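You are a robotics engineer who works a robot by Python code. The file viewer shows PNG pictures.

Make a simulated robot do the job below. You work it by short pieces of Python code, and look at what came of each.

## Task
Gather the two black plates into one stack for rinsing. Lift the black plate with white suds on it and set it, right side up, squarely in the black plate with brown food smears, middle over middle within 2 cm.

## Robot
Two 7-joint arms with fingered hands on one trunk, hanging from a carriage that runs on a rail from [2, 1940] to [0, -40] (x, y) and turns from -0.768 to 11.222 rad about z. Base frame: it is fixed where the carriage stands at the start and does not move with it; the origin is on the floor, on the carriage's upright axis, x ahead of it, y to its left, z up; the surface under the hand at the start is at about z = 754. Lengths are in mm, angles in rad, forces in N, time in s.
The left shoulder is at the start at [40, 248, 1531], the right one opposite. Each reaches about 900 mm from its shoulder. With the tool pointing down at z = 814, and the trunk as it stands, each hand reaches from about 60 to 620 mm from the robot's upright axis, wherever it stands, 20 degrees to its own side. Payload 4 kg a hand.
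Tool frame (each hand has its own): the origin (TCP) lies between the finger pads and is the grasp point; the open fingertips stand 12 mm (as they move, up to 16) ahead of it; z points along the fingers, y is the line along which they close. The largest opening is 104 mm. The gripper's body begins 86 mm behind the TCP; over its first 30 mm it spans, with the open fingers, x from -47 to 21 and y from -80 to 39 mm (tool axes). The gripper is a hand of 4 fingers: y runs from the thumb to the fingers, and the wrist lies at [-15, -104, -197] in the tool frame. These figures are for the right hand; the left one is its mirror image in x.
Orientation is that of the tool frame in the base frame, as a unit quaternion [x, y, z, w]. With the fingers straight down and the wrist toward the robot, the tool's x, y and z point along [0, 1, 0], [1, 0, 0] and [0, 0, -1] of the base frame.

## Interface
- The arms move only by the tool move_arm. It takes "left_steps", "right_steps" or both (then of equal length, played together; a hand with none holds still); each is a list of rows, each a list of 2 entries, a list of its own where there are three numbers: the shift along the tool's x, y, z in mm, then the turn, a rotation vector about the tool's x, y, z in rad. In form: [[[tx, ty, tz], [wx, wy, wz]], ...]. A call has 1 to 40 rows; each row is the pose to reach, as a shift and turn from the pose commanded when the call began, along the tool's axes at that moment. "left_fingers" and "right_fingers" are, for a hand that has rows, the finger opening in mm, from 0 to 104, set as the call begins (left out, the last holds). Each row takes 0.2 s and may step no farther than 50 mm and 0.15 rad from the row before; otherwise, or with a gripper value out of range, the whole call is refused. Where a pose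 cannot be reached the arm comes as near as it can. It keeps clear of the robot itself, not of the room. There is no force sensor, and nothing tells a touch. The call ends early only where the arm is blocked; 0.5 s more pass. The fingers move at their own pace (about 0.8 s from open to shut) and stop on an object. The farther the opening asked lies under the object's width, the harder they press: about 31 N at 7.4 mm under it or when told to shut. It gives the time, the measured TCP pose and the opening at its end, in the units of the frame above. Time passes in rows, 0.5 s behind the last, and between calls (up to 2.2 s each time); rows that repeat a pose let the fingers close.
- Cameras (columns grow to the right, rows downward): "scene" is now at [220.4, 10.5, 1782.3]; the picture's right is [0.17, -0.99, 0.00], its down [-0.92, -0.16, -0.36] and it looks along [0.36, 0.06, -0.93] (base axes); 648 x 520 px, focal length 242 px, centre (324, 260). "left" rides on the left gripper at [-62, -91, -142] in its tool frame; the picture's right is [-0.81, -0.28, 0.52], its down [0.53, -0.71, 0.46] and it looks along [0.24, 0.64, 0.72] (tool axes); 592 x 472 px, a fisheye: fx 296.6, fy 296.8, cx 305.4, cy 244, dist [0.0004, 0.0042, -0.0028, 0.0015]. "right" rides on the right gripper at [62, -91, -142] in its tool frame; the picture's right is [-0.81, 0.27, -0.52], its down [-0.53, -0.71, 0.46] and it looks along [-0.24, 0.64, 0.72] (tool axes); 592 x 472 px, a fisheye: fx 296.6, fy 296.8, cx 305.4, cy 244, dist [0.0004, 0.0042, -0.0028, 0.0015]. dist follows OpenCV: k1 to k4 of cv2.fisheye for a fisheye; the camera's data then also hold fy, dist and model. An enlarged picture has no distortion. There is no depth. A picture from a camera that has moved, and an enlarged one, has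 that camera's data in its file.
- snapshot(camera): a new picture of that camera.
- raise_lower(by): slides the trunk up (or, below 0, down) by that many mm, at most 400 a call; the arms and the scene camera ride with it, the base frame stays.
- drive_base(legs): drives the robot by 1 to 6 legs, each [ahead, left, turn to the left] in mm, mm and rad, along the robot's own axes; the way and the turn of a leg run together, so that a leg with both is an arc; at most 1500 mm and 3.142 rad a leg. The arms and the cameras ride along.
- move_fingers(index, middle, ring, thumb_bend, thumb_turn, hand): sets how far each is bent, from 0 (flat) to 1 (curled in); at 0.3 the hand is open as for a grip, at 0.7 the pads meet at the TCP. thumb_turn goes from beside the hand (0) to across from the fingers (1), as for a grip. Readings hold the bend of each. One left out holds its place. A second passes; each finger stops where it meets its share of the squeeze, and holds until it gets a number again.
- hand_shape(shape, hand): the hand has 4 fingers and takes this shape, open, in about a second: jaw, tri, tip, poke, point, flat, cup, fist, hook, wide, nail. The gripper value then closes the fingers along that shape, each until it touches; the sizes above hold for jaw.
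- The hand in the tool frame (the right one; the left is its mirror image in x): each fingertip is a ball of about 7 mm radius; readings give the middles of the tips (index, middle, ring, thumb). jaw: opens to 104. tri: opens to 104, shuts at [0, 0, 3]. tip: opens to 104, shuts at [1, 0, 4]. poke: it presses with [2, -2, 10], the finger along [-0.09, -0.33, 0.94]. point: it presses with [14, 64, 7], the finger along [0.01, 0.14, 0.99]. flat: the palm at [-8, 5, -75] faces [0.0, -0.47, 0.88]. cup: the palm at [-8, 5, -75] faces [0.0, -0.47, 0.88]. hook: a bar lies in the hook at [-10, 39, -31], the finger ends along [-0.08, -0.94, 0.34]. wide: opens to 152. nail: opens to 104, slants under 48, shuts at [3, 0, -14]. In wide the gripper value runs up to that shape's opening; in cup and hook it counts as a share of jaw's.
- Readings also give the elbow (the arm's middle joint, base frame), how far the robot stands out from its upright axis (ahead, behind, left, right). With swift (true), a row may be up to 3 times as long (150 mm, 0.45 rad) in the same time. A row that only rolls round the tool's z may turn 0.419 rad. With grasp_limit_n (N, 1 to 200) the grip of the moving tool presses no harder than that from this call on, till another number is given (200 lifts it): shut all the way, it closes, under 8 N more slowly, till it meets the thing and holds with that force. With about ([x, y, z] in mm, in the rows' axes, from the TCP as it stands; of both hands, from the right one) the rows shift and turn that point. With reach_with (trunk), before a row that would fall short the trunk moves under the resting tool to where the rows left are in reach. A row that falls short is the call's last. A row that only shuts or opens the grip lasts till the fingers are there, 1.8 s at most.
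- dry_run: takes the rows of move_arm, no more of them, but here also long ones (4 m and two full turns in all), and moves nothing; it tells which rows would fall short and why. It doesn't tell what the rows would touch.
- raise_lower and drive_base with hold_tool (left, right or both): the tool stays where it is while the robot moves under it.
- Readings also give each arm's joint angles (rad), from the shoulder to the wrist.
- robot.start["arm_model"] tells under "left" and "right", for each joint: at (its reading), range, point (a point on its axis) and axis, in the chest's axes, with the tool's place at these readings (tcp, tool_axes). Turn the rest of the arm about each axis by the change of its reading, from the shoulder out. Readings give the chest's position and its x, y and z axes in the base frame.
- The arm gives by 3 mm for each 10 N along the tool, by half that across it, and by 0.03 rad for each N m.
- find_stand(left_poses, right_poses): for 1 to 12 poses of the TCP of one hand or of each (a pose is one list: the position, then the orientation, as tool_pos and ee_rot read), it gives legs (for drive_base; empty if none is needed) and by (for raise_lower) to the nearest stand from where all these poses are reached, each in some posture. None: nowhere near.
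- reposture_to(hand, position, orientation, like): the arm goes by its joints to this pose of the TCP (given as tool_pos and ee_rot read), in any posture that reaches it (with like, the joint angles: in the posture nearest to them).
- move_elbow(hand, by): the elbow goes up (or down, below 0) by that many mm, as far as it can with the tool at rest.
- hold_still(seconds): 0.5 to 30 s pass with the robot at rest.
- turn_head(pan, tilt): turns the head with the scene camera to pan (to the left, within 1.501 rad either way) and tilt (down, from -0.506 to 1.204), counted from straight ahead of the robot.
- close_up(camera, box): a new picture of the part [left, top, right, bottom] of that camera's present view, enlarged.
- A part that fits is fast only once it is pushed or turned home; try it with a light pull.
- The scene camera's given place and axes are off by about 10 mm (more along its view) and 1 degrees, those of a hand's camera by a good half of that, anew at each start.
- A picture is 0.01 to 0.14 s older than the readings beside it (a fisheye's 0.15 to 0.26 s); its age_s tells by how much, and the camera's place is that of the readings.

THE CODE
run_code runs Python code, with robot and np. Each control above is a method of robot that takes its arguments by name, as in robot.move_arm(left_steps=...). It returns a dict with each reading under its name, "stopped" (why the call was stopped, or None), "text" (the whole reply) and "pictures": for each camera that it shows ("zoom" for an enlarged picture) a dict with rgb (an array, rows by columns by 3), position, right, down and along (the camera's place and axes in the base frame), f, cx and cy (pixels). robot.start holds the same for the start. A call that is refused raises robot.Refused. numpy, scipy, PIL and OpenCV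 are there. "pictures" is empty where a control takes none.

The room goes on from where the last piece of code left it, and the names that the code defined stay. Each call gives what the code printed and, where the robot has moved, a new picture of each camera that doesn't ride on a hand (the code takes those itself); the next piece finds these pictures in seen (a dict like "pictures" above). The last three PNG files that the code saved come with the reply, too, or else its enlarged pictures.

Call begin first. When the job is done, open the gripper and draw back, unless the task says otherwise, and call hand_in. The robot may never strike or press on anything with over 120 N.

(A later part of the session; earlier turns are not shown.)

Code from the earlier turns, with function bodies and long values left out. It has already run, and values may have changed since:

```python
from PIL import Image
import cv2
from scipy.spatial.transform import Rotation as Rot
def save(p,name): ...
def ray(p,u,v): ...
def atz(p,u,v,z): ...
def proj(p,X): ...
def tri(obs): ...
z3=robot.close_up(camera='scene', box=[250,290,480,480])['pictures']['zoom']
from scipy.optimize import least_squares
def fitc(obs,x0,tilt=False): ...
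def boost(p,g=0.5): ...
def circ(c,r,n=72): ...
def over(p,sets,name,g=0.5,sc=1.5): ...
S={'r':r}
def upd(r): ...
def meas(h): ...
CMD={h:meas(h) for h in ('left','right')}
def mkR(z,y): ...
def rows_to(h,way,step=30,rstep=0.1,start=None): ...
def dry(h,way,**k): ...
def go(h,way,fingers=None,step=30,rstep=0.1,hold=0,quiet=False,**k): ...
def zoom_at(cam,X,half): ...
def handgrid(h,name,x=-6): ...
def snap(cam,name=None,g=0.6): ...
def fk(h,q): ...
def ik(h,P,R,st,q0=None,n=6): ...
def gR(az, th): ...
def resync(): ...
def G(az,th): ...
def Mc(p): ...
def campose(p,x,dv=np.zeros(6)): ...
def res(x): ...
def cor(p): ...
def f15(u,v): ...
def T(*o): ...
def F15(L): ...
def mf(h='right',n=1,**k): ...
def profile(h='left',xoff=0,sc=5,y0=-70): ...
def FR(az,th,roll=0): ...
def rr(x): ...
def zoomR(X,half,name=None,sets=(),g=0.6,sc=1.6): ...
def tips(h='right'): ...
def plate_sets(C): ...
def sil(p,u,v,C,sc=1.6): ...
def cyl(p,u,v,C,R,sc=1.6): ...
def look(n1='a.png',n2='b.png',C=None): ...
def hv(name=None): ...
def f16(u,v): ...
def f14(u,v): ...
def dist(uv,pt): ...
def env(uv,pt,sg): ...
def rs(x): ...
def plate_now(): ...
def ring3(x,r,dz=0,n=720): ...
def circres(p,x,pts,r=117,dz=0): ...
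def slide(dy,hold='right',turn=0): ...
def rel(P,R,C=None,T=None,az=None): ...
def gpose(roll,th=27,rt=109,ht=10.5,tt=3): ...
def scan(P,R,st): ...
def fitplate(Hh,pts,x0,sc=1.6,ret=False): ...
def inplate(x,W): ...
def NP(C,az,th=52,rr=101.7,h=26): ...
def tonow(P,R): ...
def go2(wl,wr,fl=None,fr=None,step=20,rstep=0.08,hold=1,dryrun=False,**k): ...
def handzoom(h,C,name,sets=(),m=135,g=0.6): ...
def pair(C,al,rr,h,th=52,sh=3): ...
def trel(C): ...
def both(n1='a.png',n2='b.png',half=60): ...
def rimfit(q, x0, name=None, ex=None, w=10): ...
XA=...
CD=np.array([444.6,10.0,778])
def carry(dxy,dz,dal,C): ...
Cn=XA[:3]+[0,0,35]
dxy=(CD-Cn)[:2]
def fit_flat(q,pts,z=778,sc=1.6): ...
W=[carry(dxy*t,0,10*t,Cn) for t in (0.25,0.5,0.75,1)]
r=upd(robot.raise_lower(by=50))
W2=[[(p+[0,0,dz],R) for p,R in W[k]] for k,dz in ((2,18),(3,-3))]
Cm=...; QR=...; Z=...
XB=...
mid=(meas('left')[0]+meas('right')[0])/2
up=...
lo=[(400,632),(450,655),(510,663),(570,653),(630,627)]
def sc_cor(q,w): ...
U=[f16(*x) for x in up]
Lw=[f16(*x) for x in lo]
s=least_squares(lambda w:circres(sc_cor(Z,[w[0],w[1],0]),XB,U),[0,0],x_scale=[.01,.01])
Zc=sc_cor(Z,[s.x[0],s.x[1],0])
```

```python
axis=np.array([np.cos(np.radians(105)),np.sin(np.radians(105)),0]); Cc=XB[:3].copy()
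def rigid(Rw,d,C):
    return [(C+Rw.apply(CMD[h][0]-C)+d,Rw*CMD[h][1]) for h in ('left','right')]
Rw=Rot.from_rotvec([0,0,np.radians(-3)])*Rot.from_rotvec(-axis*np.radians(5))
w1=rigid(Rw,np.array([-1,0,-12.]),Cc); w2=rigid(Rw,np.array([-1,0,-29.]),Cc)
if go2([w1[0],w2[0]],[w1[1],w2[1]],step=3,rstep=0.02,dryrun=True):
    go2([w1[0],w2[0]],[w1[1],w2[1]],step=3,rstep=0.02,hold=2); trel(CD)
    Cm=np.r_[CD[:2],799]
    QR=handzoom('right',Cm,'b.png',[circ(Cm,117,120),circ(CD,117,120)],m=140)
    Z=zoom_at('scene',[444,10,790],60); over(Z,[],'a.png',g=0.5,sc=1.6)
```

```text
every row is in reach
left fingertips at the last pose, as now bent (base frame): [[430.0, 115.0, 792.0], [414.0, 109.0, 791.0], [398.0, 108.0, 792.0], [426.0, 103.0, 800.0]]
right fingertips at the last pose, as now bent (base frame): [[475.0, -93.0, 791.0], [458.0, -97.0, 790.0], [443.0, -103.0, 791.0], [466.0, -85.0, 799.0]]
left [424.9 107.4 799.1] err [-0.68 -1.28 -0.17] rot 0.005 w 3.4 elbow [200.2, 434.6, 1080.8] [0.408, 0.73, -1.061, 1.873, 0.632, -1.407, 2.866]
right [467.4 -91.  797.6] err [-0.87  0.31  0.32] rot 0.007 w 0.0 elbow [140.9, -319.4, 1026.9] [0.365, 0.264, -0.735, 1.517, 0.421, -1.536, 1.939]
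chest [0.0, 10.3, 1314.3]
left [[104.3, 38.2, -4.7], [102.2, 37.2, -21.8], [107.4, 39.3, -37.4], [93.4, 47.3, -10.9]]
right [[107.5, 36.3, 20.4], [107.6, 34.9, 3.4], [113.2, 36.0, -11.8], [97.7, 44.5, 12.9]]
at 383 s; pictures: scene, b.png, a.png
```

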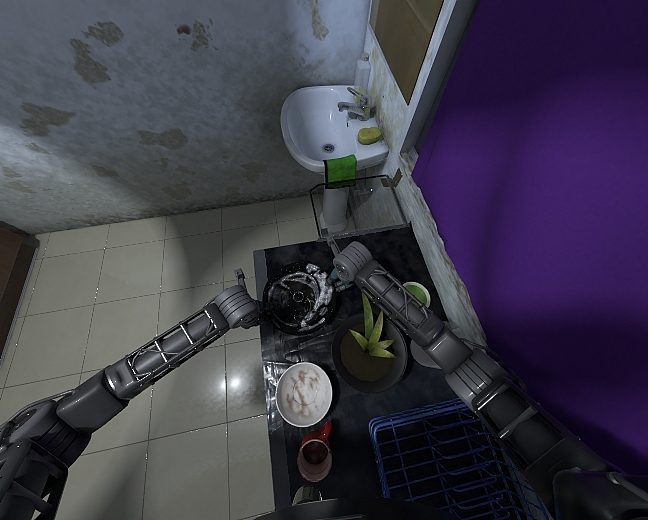

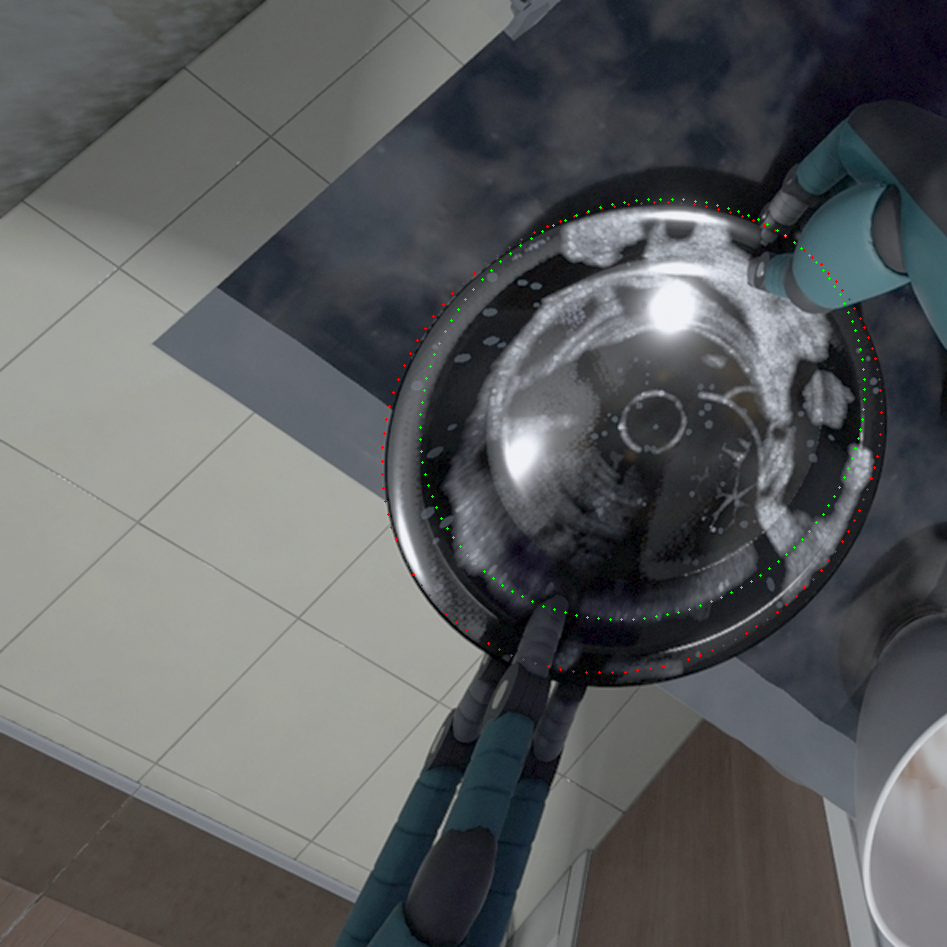

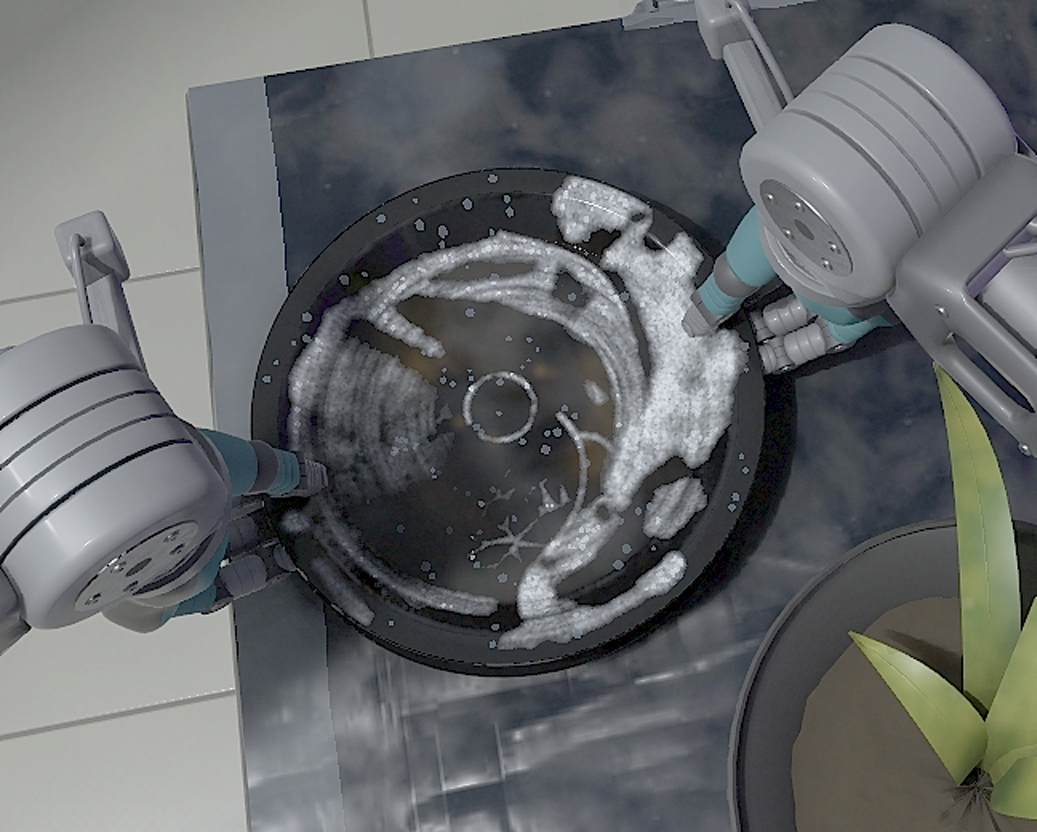

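```python
pl,pr=CMD['left'][0].copy(),CMD['right'][0].copy()
go2([(pl+[0,0,-4],None)],[(pr+[0,0,-2],None)],step=2,hold=2); trel(CD)
mf('right',thumb_bend=0.52); trel(CD)
eR=np.array([np.cos(np.radians(-78)),np.sin(np.radians(-78)),0])
pr=CMD['right'][0].copy()
go('right',[(pr+eR*22,None)],step=1.2,hold=2); trel(CD)
QR=handzoom('right',CD+[0,0,10],'b.png',[circ(CD,117,120)],m=140)
Z=zoom_at('scene',[444,10,790],60); over(Z,[],'a.png',g=0.5,sc=1.6)
```

```text
left [425.6 109.5 795.1] err [ 0.02  0.82 -0.17] rot 0.004 w 2.9 elbow [198.1, 435.3, 1080.8] [0.407, 0.726, -1.063, 1.862, 0.628, -1.401, 2.864]
right [468.3 -91.6 797.4] err [ 0.03 -0.29  2.12] rot 0.003 w 0.0 elbow [140.9, -319.4, 1026.9] [0.365, 0.262, -0.735, 1.513, 0.419, -1.532, 1.939]
chest [0.2, 10.3, 1314.4]
left [[106.3, 34.2, -3.8], [104.0, 33.2, -21.0], [108.5, 38.4, -37.2], [95.3, 43.3, -10.0]]
right [[108.8, 35.1, 21.4], [108.3, 34.7, 4.2], [113.8, 35.9, -11.0], [98.5, 44.2, 13.8]]
{'thumb_bend': 0.52} -> [0.69, 0.7, 0.7, 0.58, 1.0] [[6.1, 9.9, 3.8], [-11.8, 7.6, 3.9], [-27.3, 8.5, 0.0], [-2.8, -28.8, 4.0]]
left [[106.6, 34.1, -3.9], [104.2, 34.2, -21.2], [108.9, 38.3, -37.3], [95.6, 43.2, -10.2]]
right [[110.4, 34.9, 22.5], [108.5, 34.6, 4.5], [113.9, 35.8, -10.7], [79.4, 57.7, 7.9]]
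right at [ 471.8 -112.5  796.7] err [-1.05  0.33  1.42] rot err 0.002 w 26.8 elbow [136.2, -330.4, 1025.8] q [0.363, 0.293, -0.709, 1.515, 0.44, -1.525, 1.906] chest [0.2, 10.3, 1314.3]
left [[107.0, 33.9, -5.6], [103.8, 32.7, -21.1], [107.4, 35.5, -37.7], [95.5, 43.2, -10.2]]
right [[131.1, 34.9, 24.1], [129.4, 33.9, 5.9], [134.6, 35.1, -9.3], [100.1, 58.8, 8.8]]
at 389 s; pictures: scene, b.png, a.png
```

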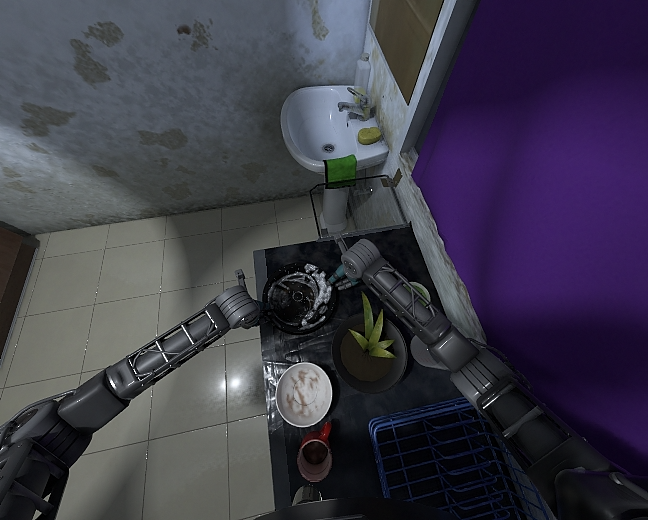

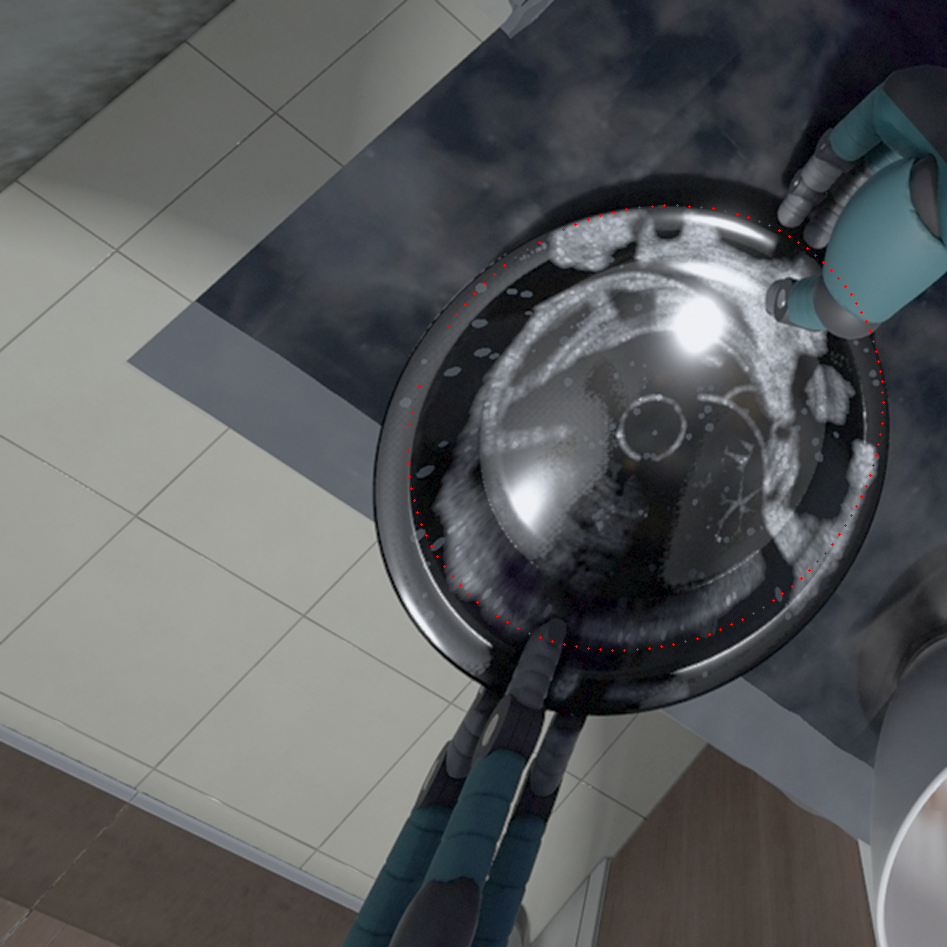

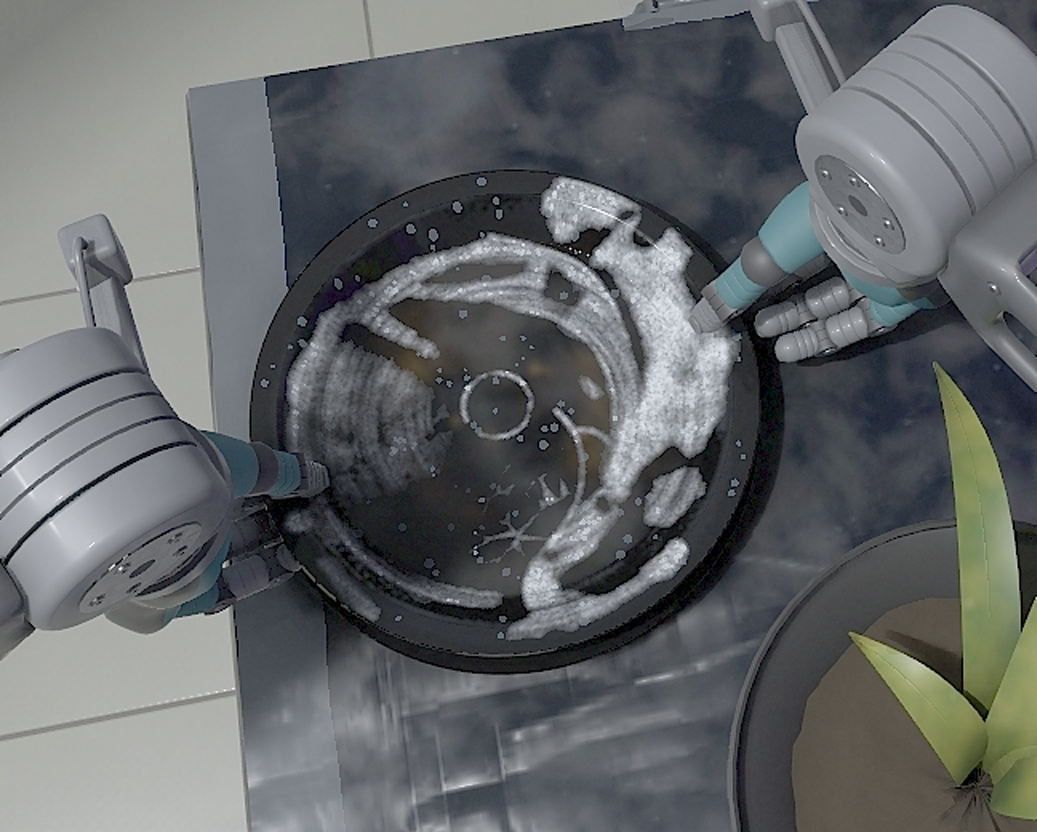

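```python
mf('left',thumb_bend=0.52)
pl=CMD['left'][0].copy()
go('left',[(pl-eR*28,None)],step=1.2,hold=2); trel(CD)
QR=handzoom('right',CD+[0,0,5],'b.png',[circ(CD,117,120)],m=140)
Z=zoom_at('scene',[444,10,790],60); over(Z,[],'a.png',g=0.5,sc=1.6)
```

```text
{'thumb_bend': 0.52} -> [0.7, 0.71, 0.71, 0.58, 1.0] [[-5.1, 8.5, 3.3], [11.2, 5.5, 3.6], [27.5, 4.3, 0.7], [2.9, -31.7, 2.6]]
left at [418.9 135.6 796.2] err [-0.86 -0.47  0.93] rot err 0.005 w 25.9 elbow [189.7, 457.8, 1090.2] q [0.368, 0.803, -1.038, 1.906, 0.646, -1.367, 2.847] chest [0.1, 10.2, 1314.3]
left [[133.0, 34.8, -9.5], [131.0, 35.0, -26.5], [133.7, 36.7, -42.0], [102.3, 59.2, -15.8]]
right [[131.1, 34.9, 24.0], [129.4, 33.9, 5.8], [134.6, 35.1, -9.4], [100.1, 58.8, 8.7]]
at 396 s; pictures: scene, b.png, a.png
```

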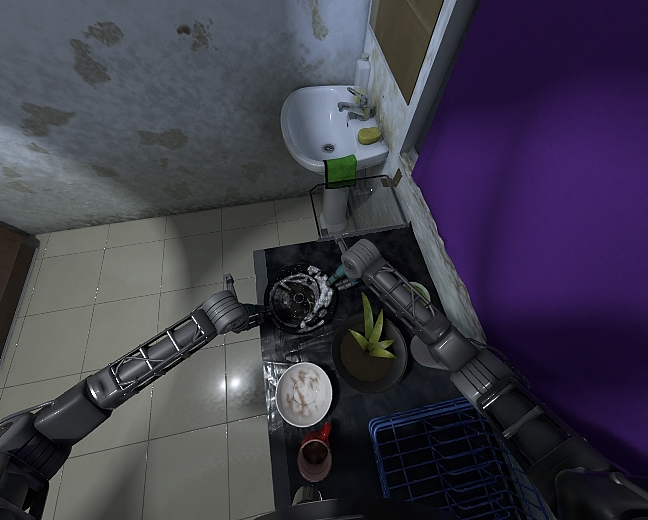

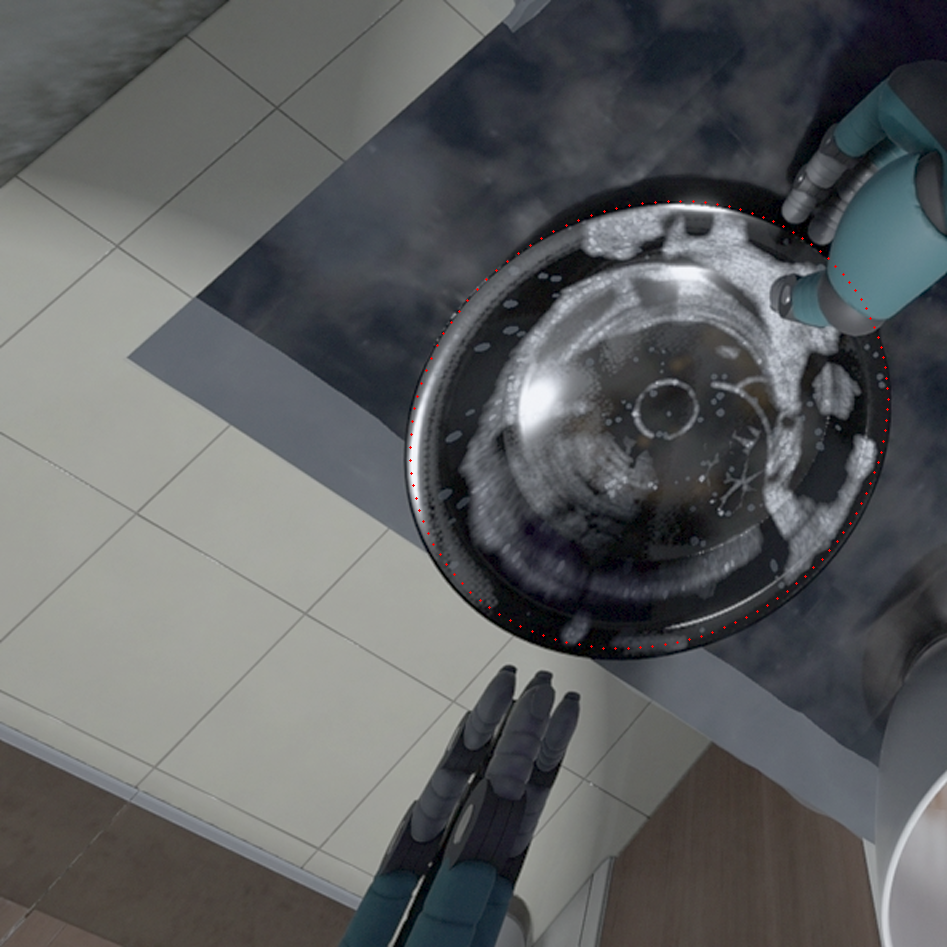

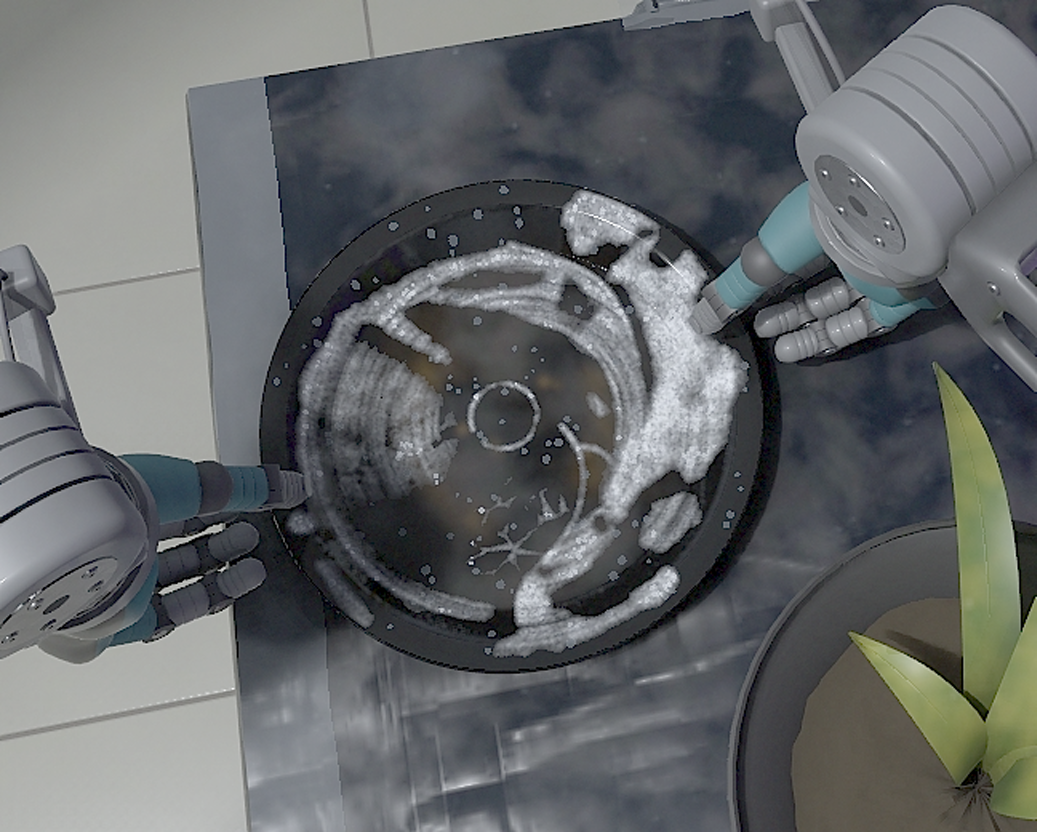

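```python
XF=fitplate(QR,[(404,450),(416,385),(455,320),(520,255),(600,214),(680,202),(750,213),(880,332),(891,400),(875,490),(820,570),(740,630),(630,659),(550,650),(480,612),(425,545)],[444,10,782,0,0])
pl,pr=CMD['left'][0].copy(),CMD['right'][0].copy()
go2([(pl-eR*6+[0,0,70],None)],[(pr+eR*6+[15,0,70],None)],step=12)
r=upd(robot.raise_lower(by=130)); resync()
go2([(CMD['left'][0]+[40,70,0],G(90,70))],[(CMD['right'][0]+[50,-110,0],G(-90,70))],fl=104,fr=104,step=20,hold=3)
r=upd(robot.hold_still(seconds=2))
Z=dict(robot.close_up(camera='scene',box=[245,150,495,500])['pictures']['zoom']); over(Z,[],'a.png',g=0.6,sc=1.8)
QR=handzoom('right',CD+[0,0,3],'b.png',[],m=150,g=0.45)
QL=handzoom('left',CD+[0,0,3],'c.png',[],m=150,g=0.45)
```

```text
plate [443.21   9.11 781.69] [ 0.38 -0.36] [ 0.8  1.2 -1.4 -0.7  0.4  0.3 -0.   0.2 -0.7  0.7 -0.5  0.2  0.3  0.5
 -0.9 -0.4]
left [417.  142.1 863.2] err [-1.51  0.16 -2.07] rot 0.007 w 25.9 elbow [195.0, 474.6, 1113.3] [0.415, 0.881, -0.981, 2.073, 0.74, -1.494, 2.878]
right [ 489.2 -118.8  865.2] err [ 0.11 -0.1  -0.08] rot 0.002 w 26.8 elbow [160.0, -339.4, 1039.7] [0.436, 0.309, -0.67, 1.614, 0.496, -1.682, 1.916]
chest [-0.2, 9.8, 1314.5]
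left [457.9 212.2 994.3] err [0.6 0.  1.7] rot 0.008 w 103.1 elbow [231.3, 465.3, 1259.9] [0.597, 0.85, -1.045, 1.895, 0.763, -1.749, 2.569]
right [ 537.9 -227.2  996.6] err [-0.2  1.6  0.4] rot 0.002 w 101.7 elbow [202.8, -345.2, 1200.9] [0.607, 0.312, -0.695, 1.386, 0.33, -1.831, 1.993]
chest [-0.2, 9.7, 1442.5]
at 404 s; pictures: scene, a.png, b.png, c.png
```

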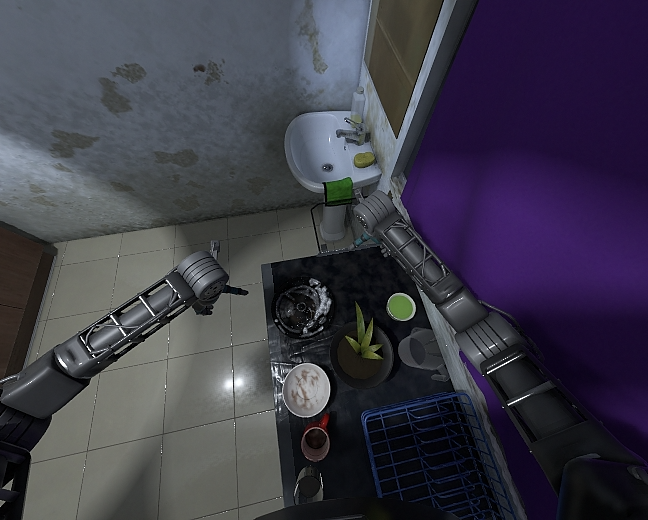

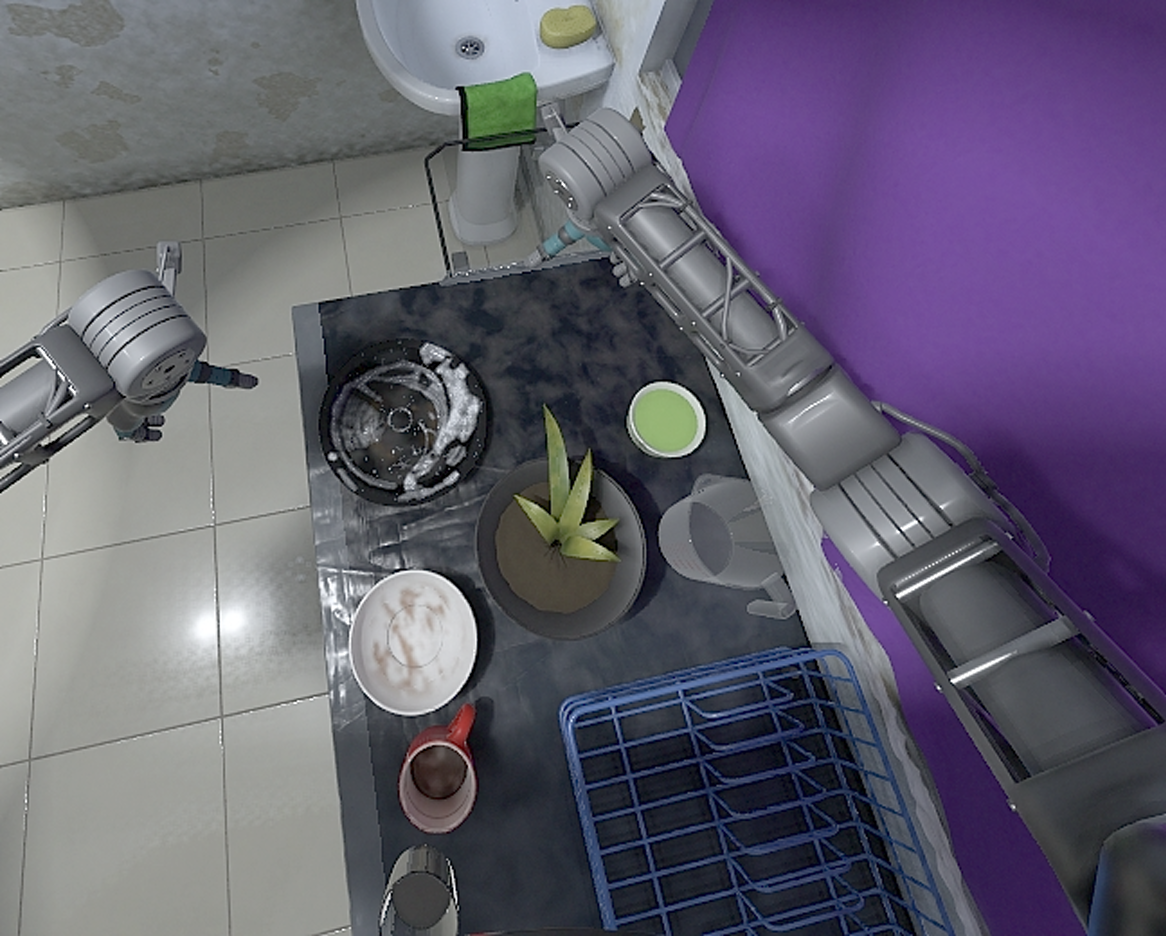

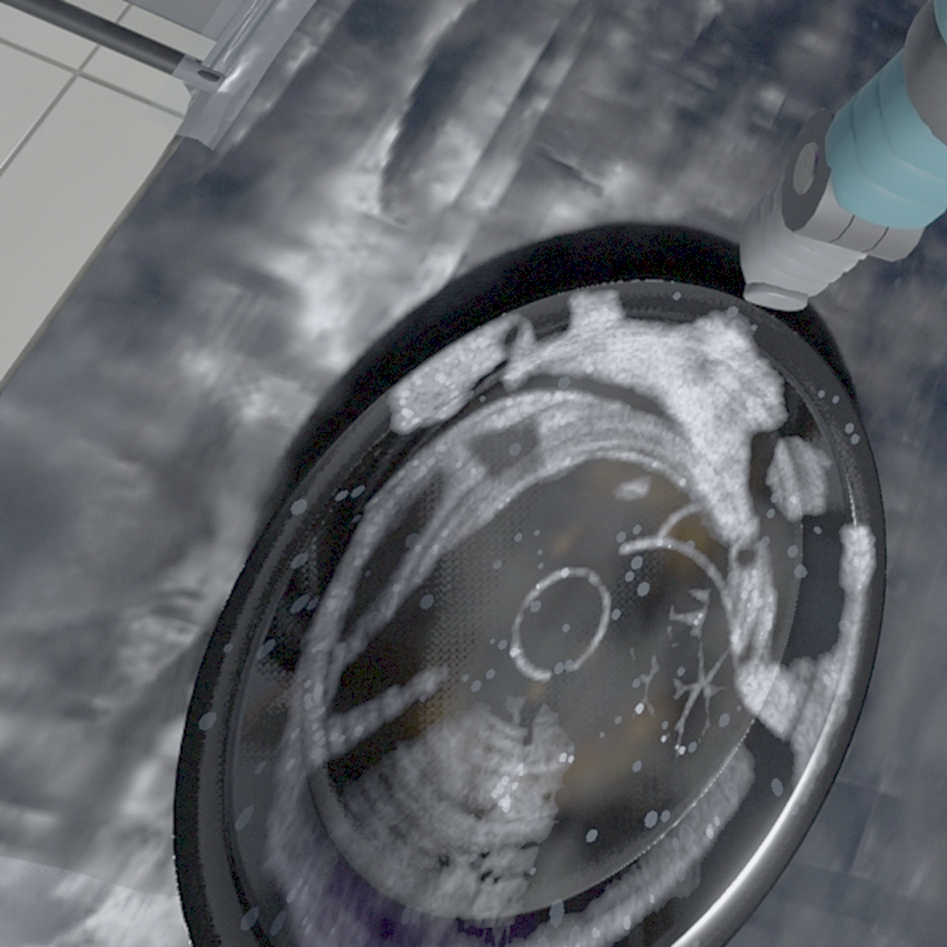

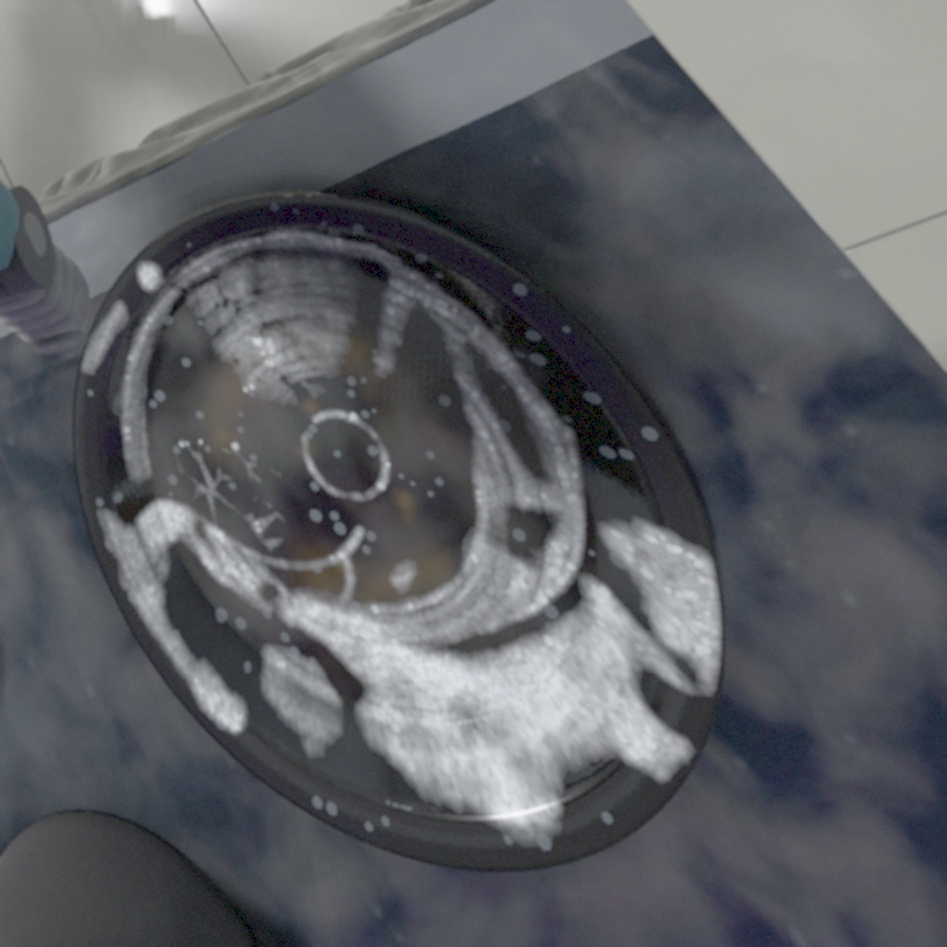

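```python
def topview(p,z=790,sc=1.1):
    xs=np.arange(560,-150,-1/sc); ys=np.arange(190,-480,-1/sc); Y,X=np.meshgrid(ys,xs)
    uv=proj(p,np.stack([X.ravel(),Y.ravel(),np.full(X.size,z)],1)).astype(np.float32)
    return cv2.remap(boost(p,0.65),uv[:,0].reshape(X.shape),uv[:,1].reshape(X.shape),cv2.INTER_LINEAR)
Image.fromarray(np.hstack([topview(z3),topview(Z)])).save('a.png')
```

```text
at 404 s; pictures: a.png
```

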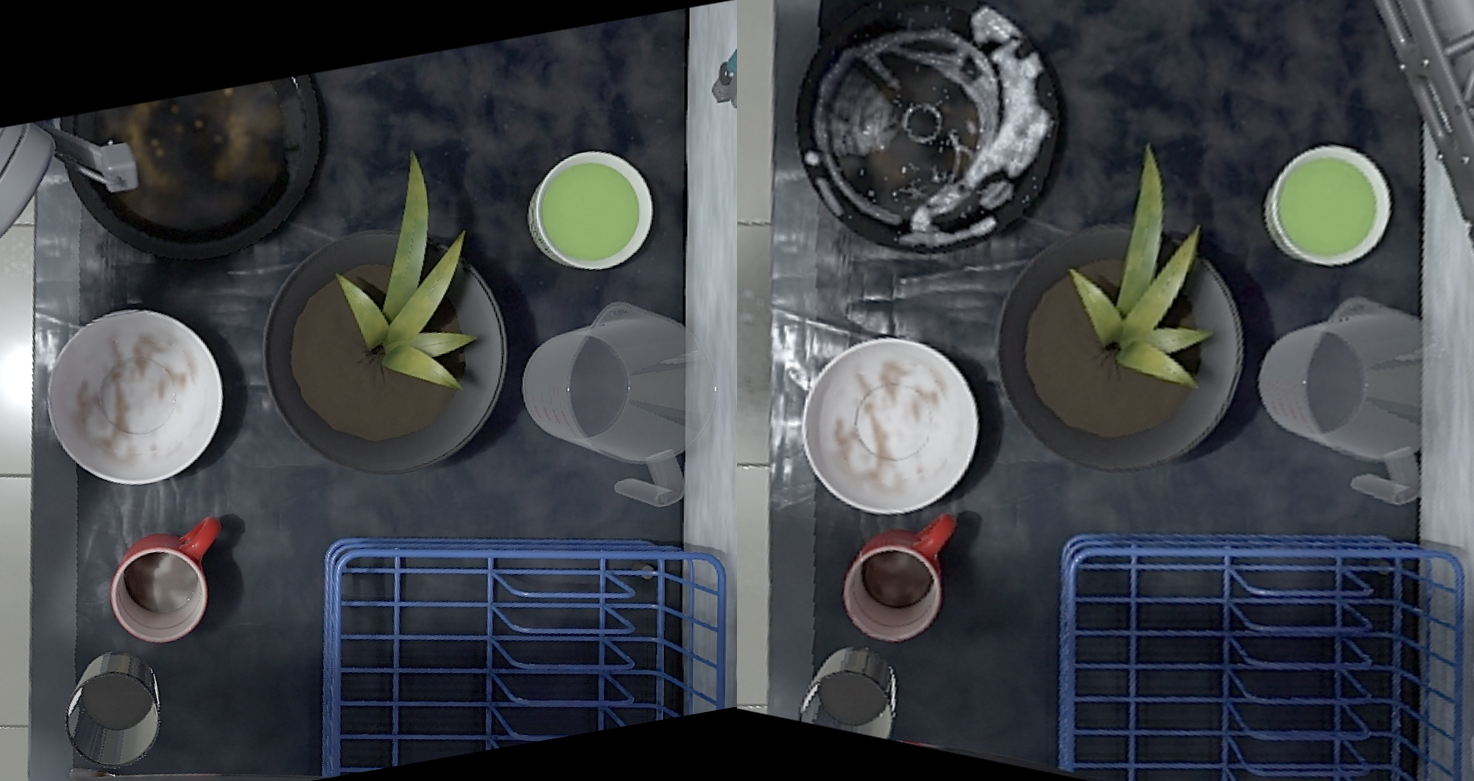

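Request:
hand_in()

```text
Handed in.
```

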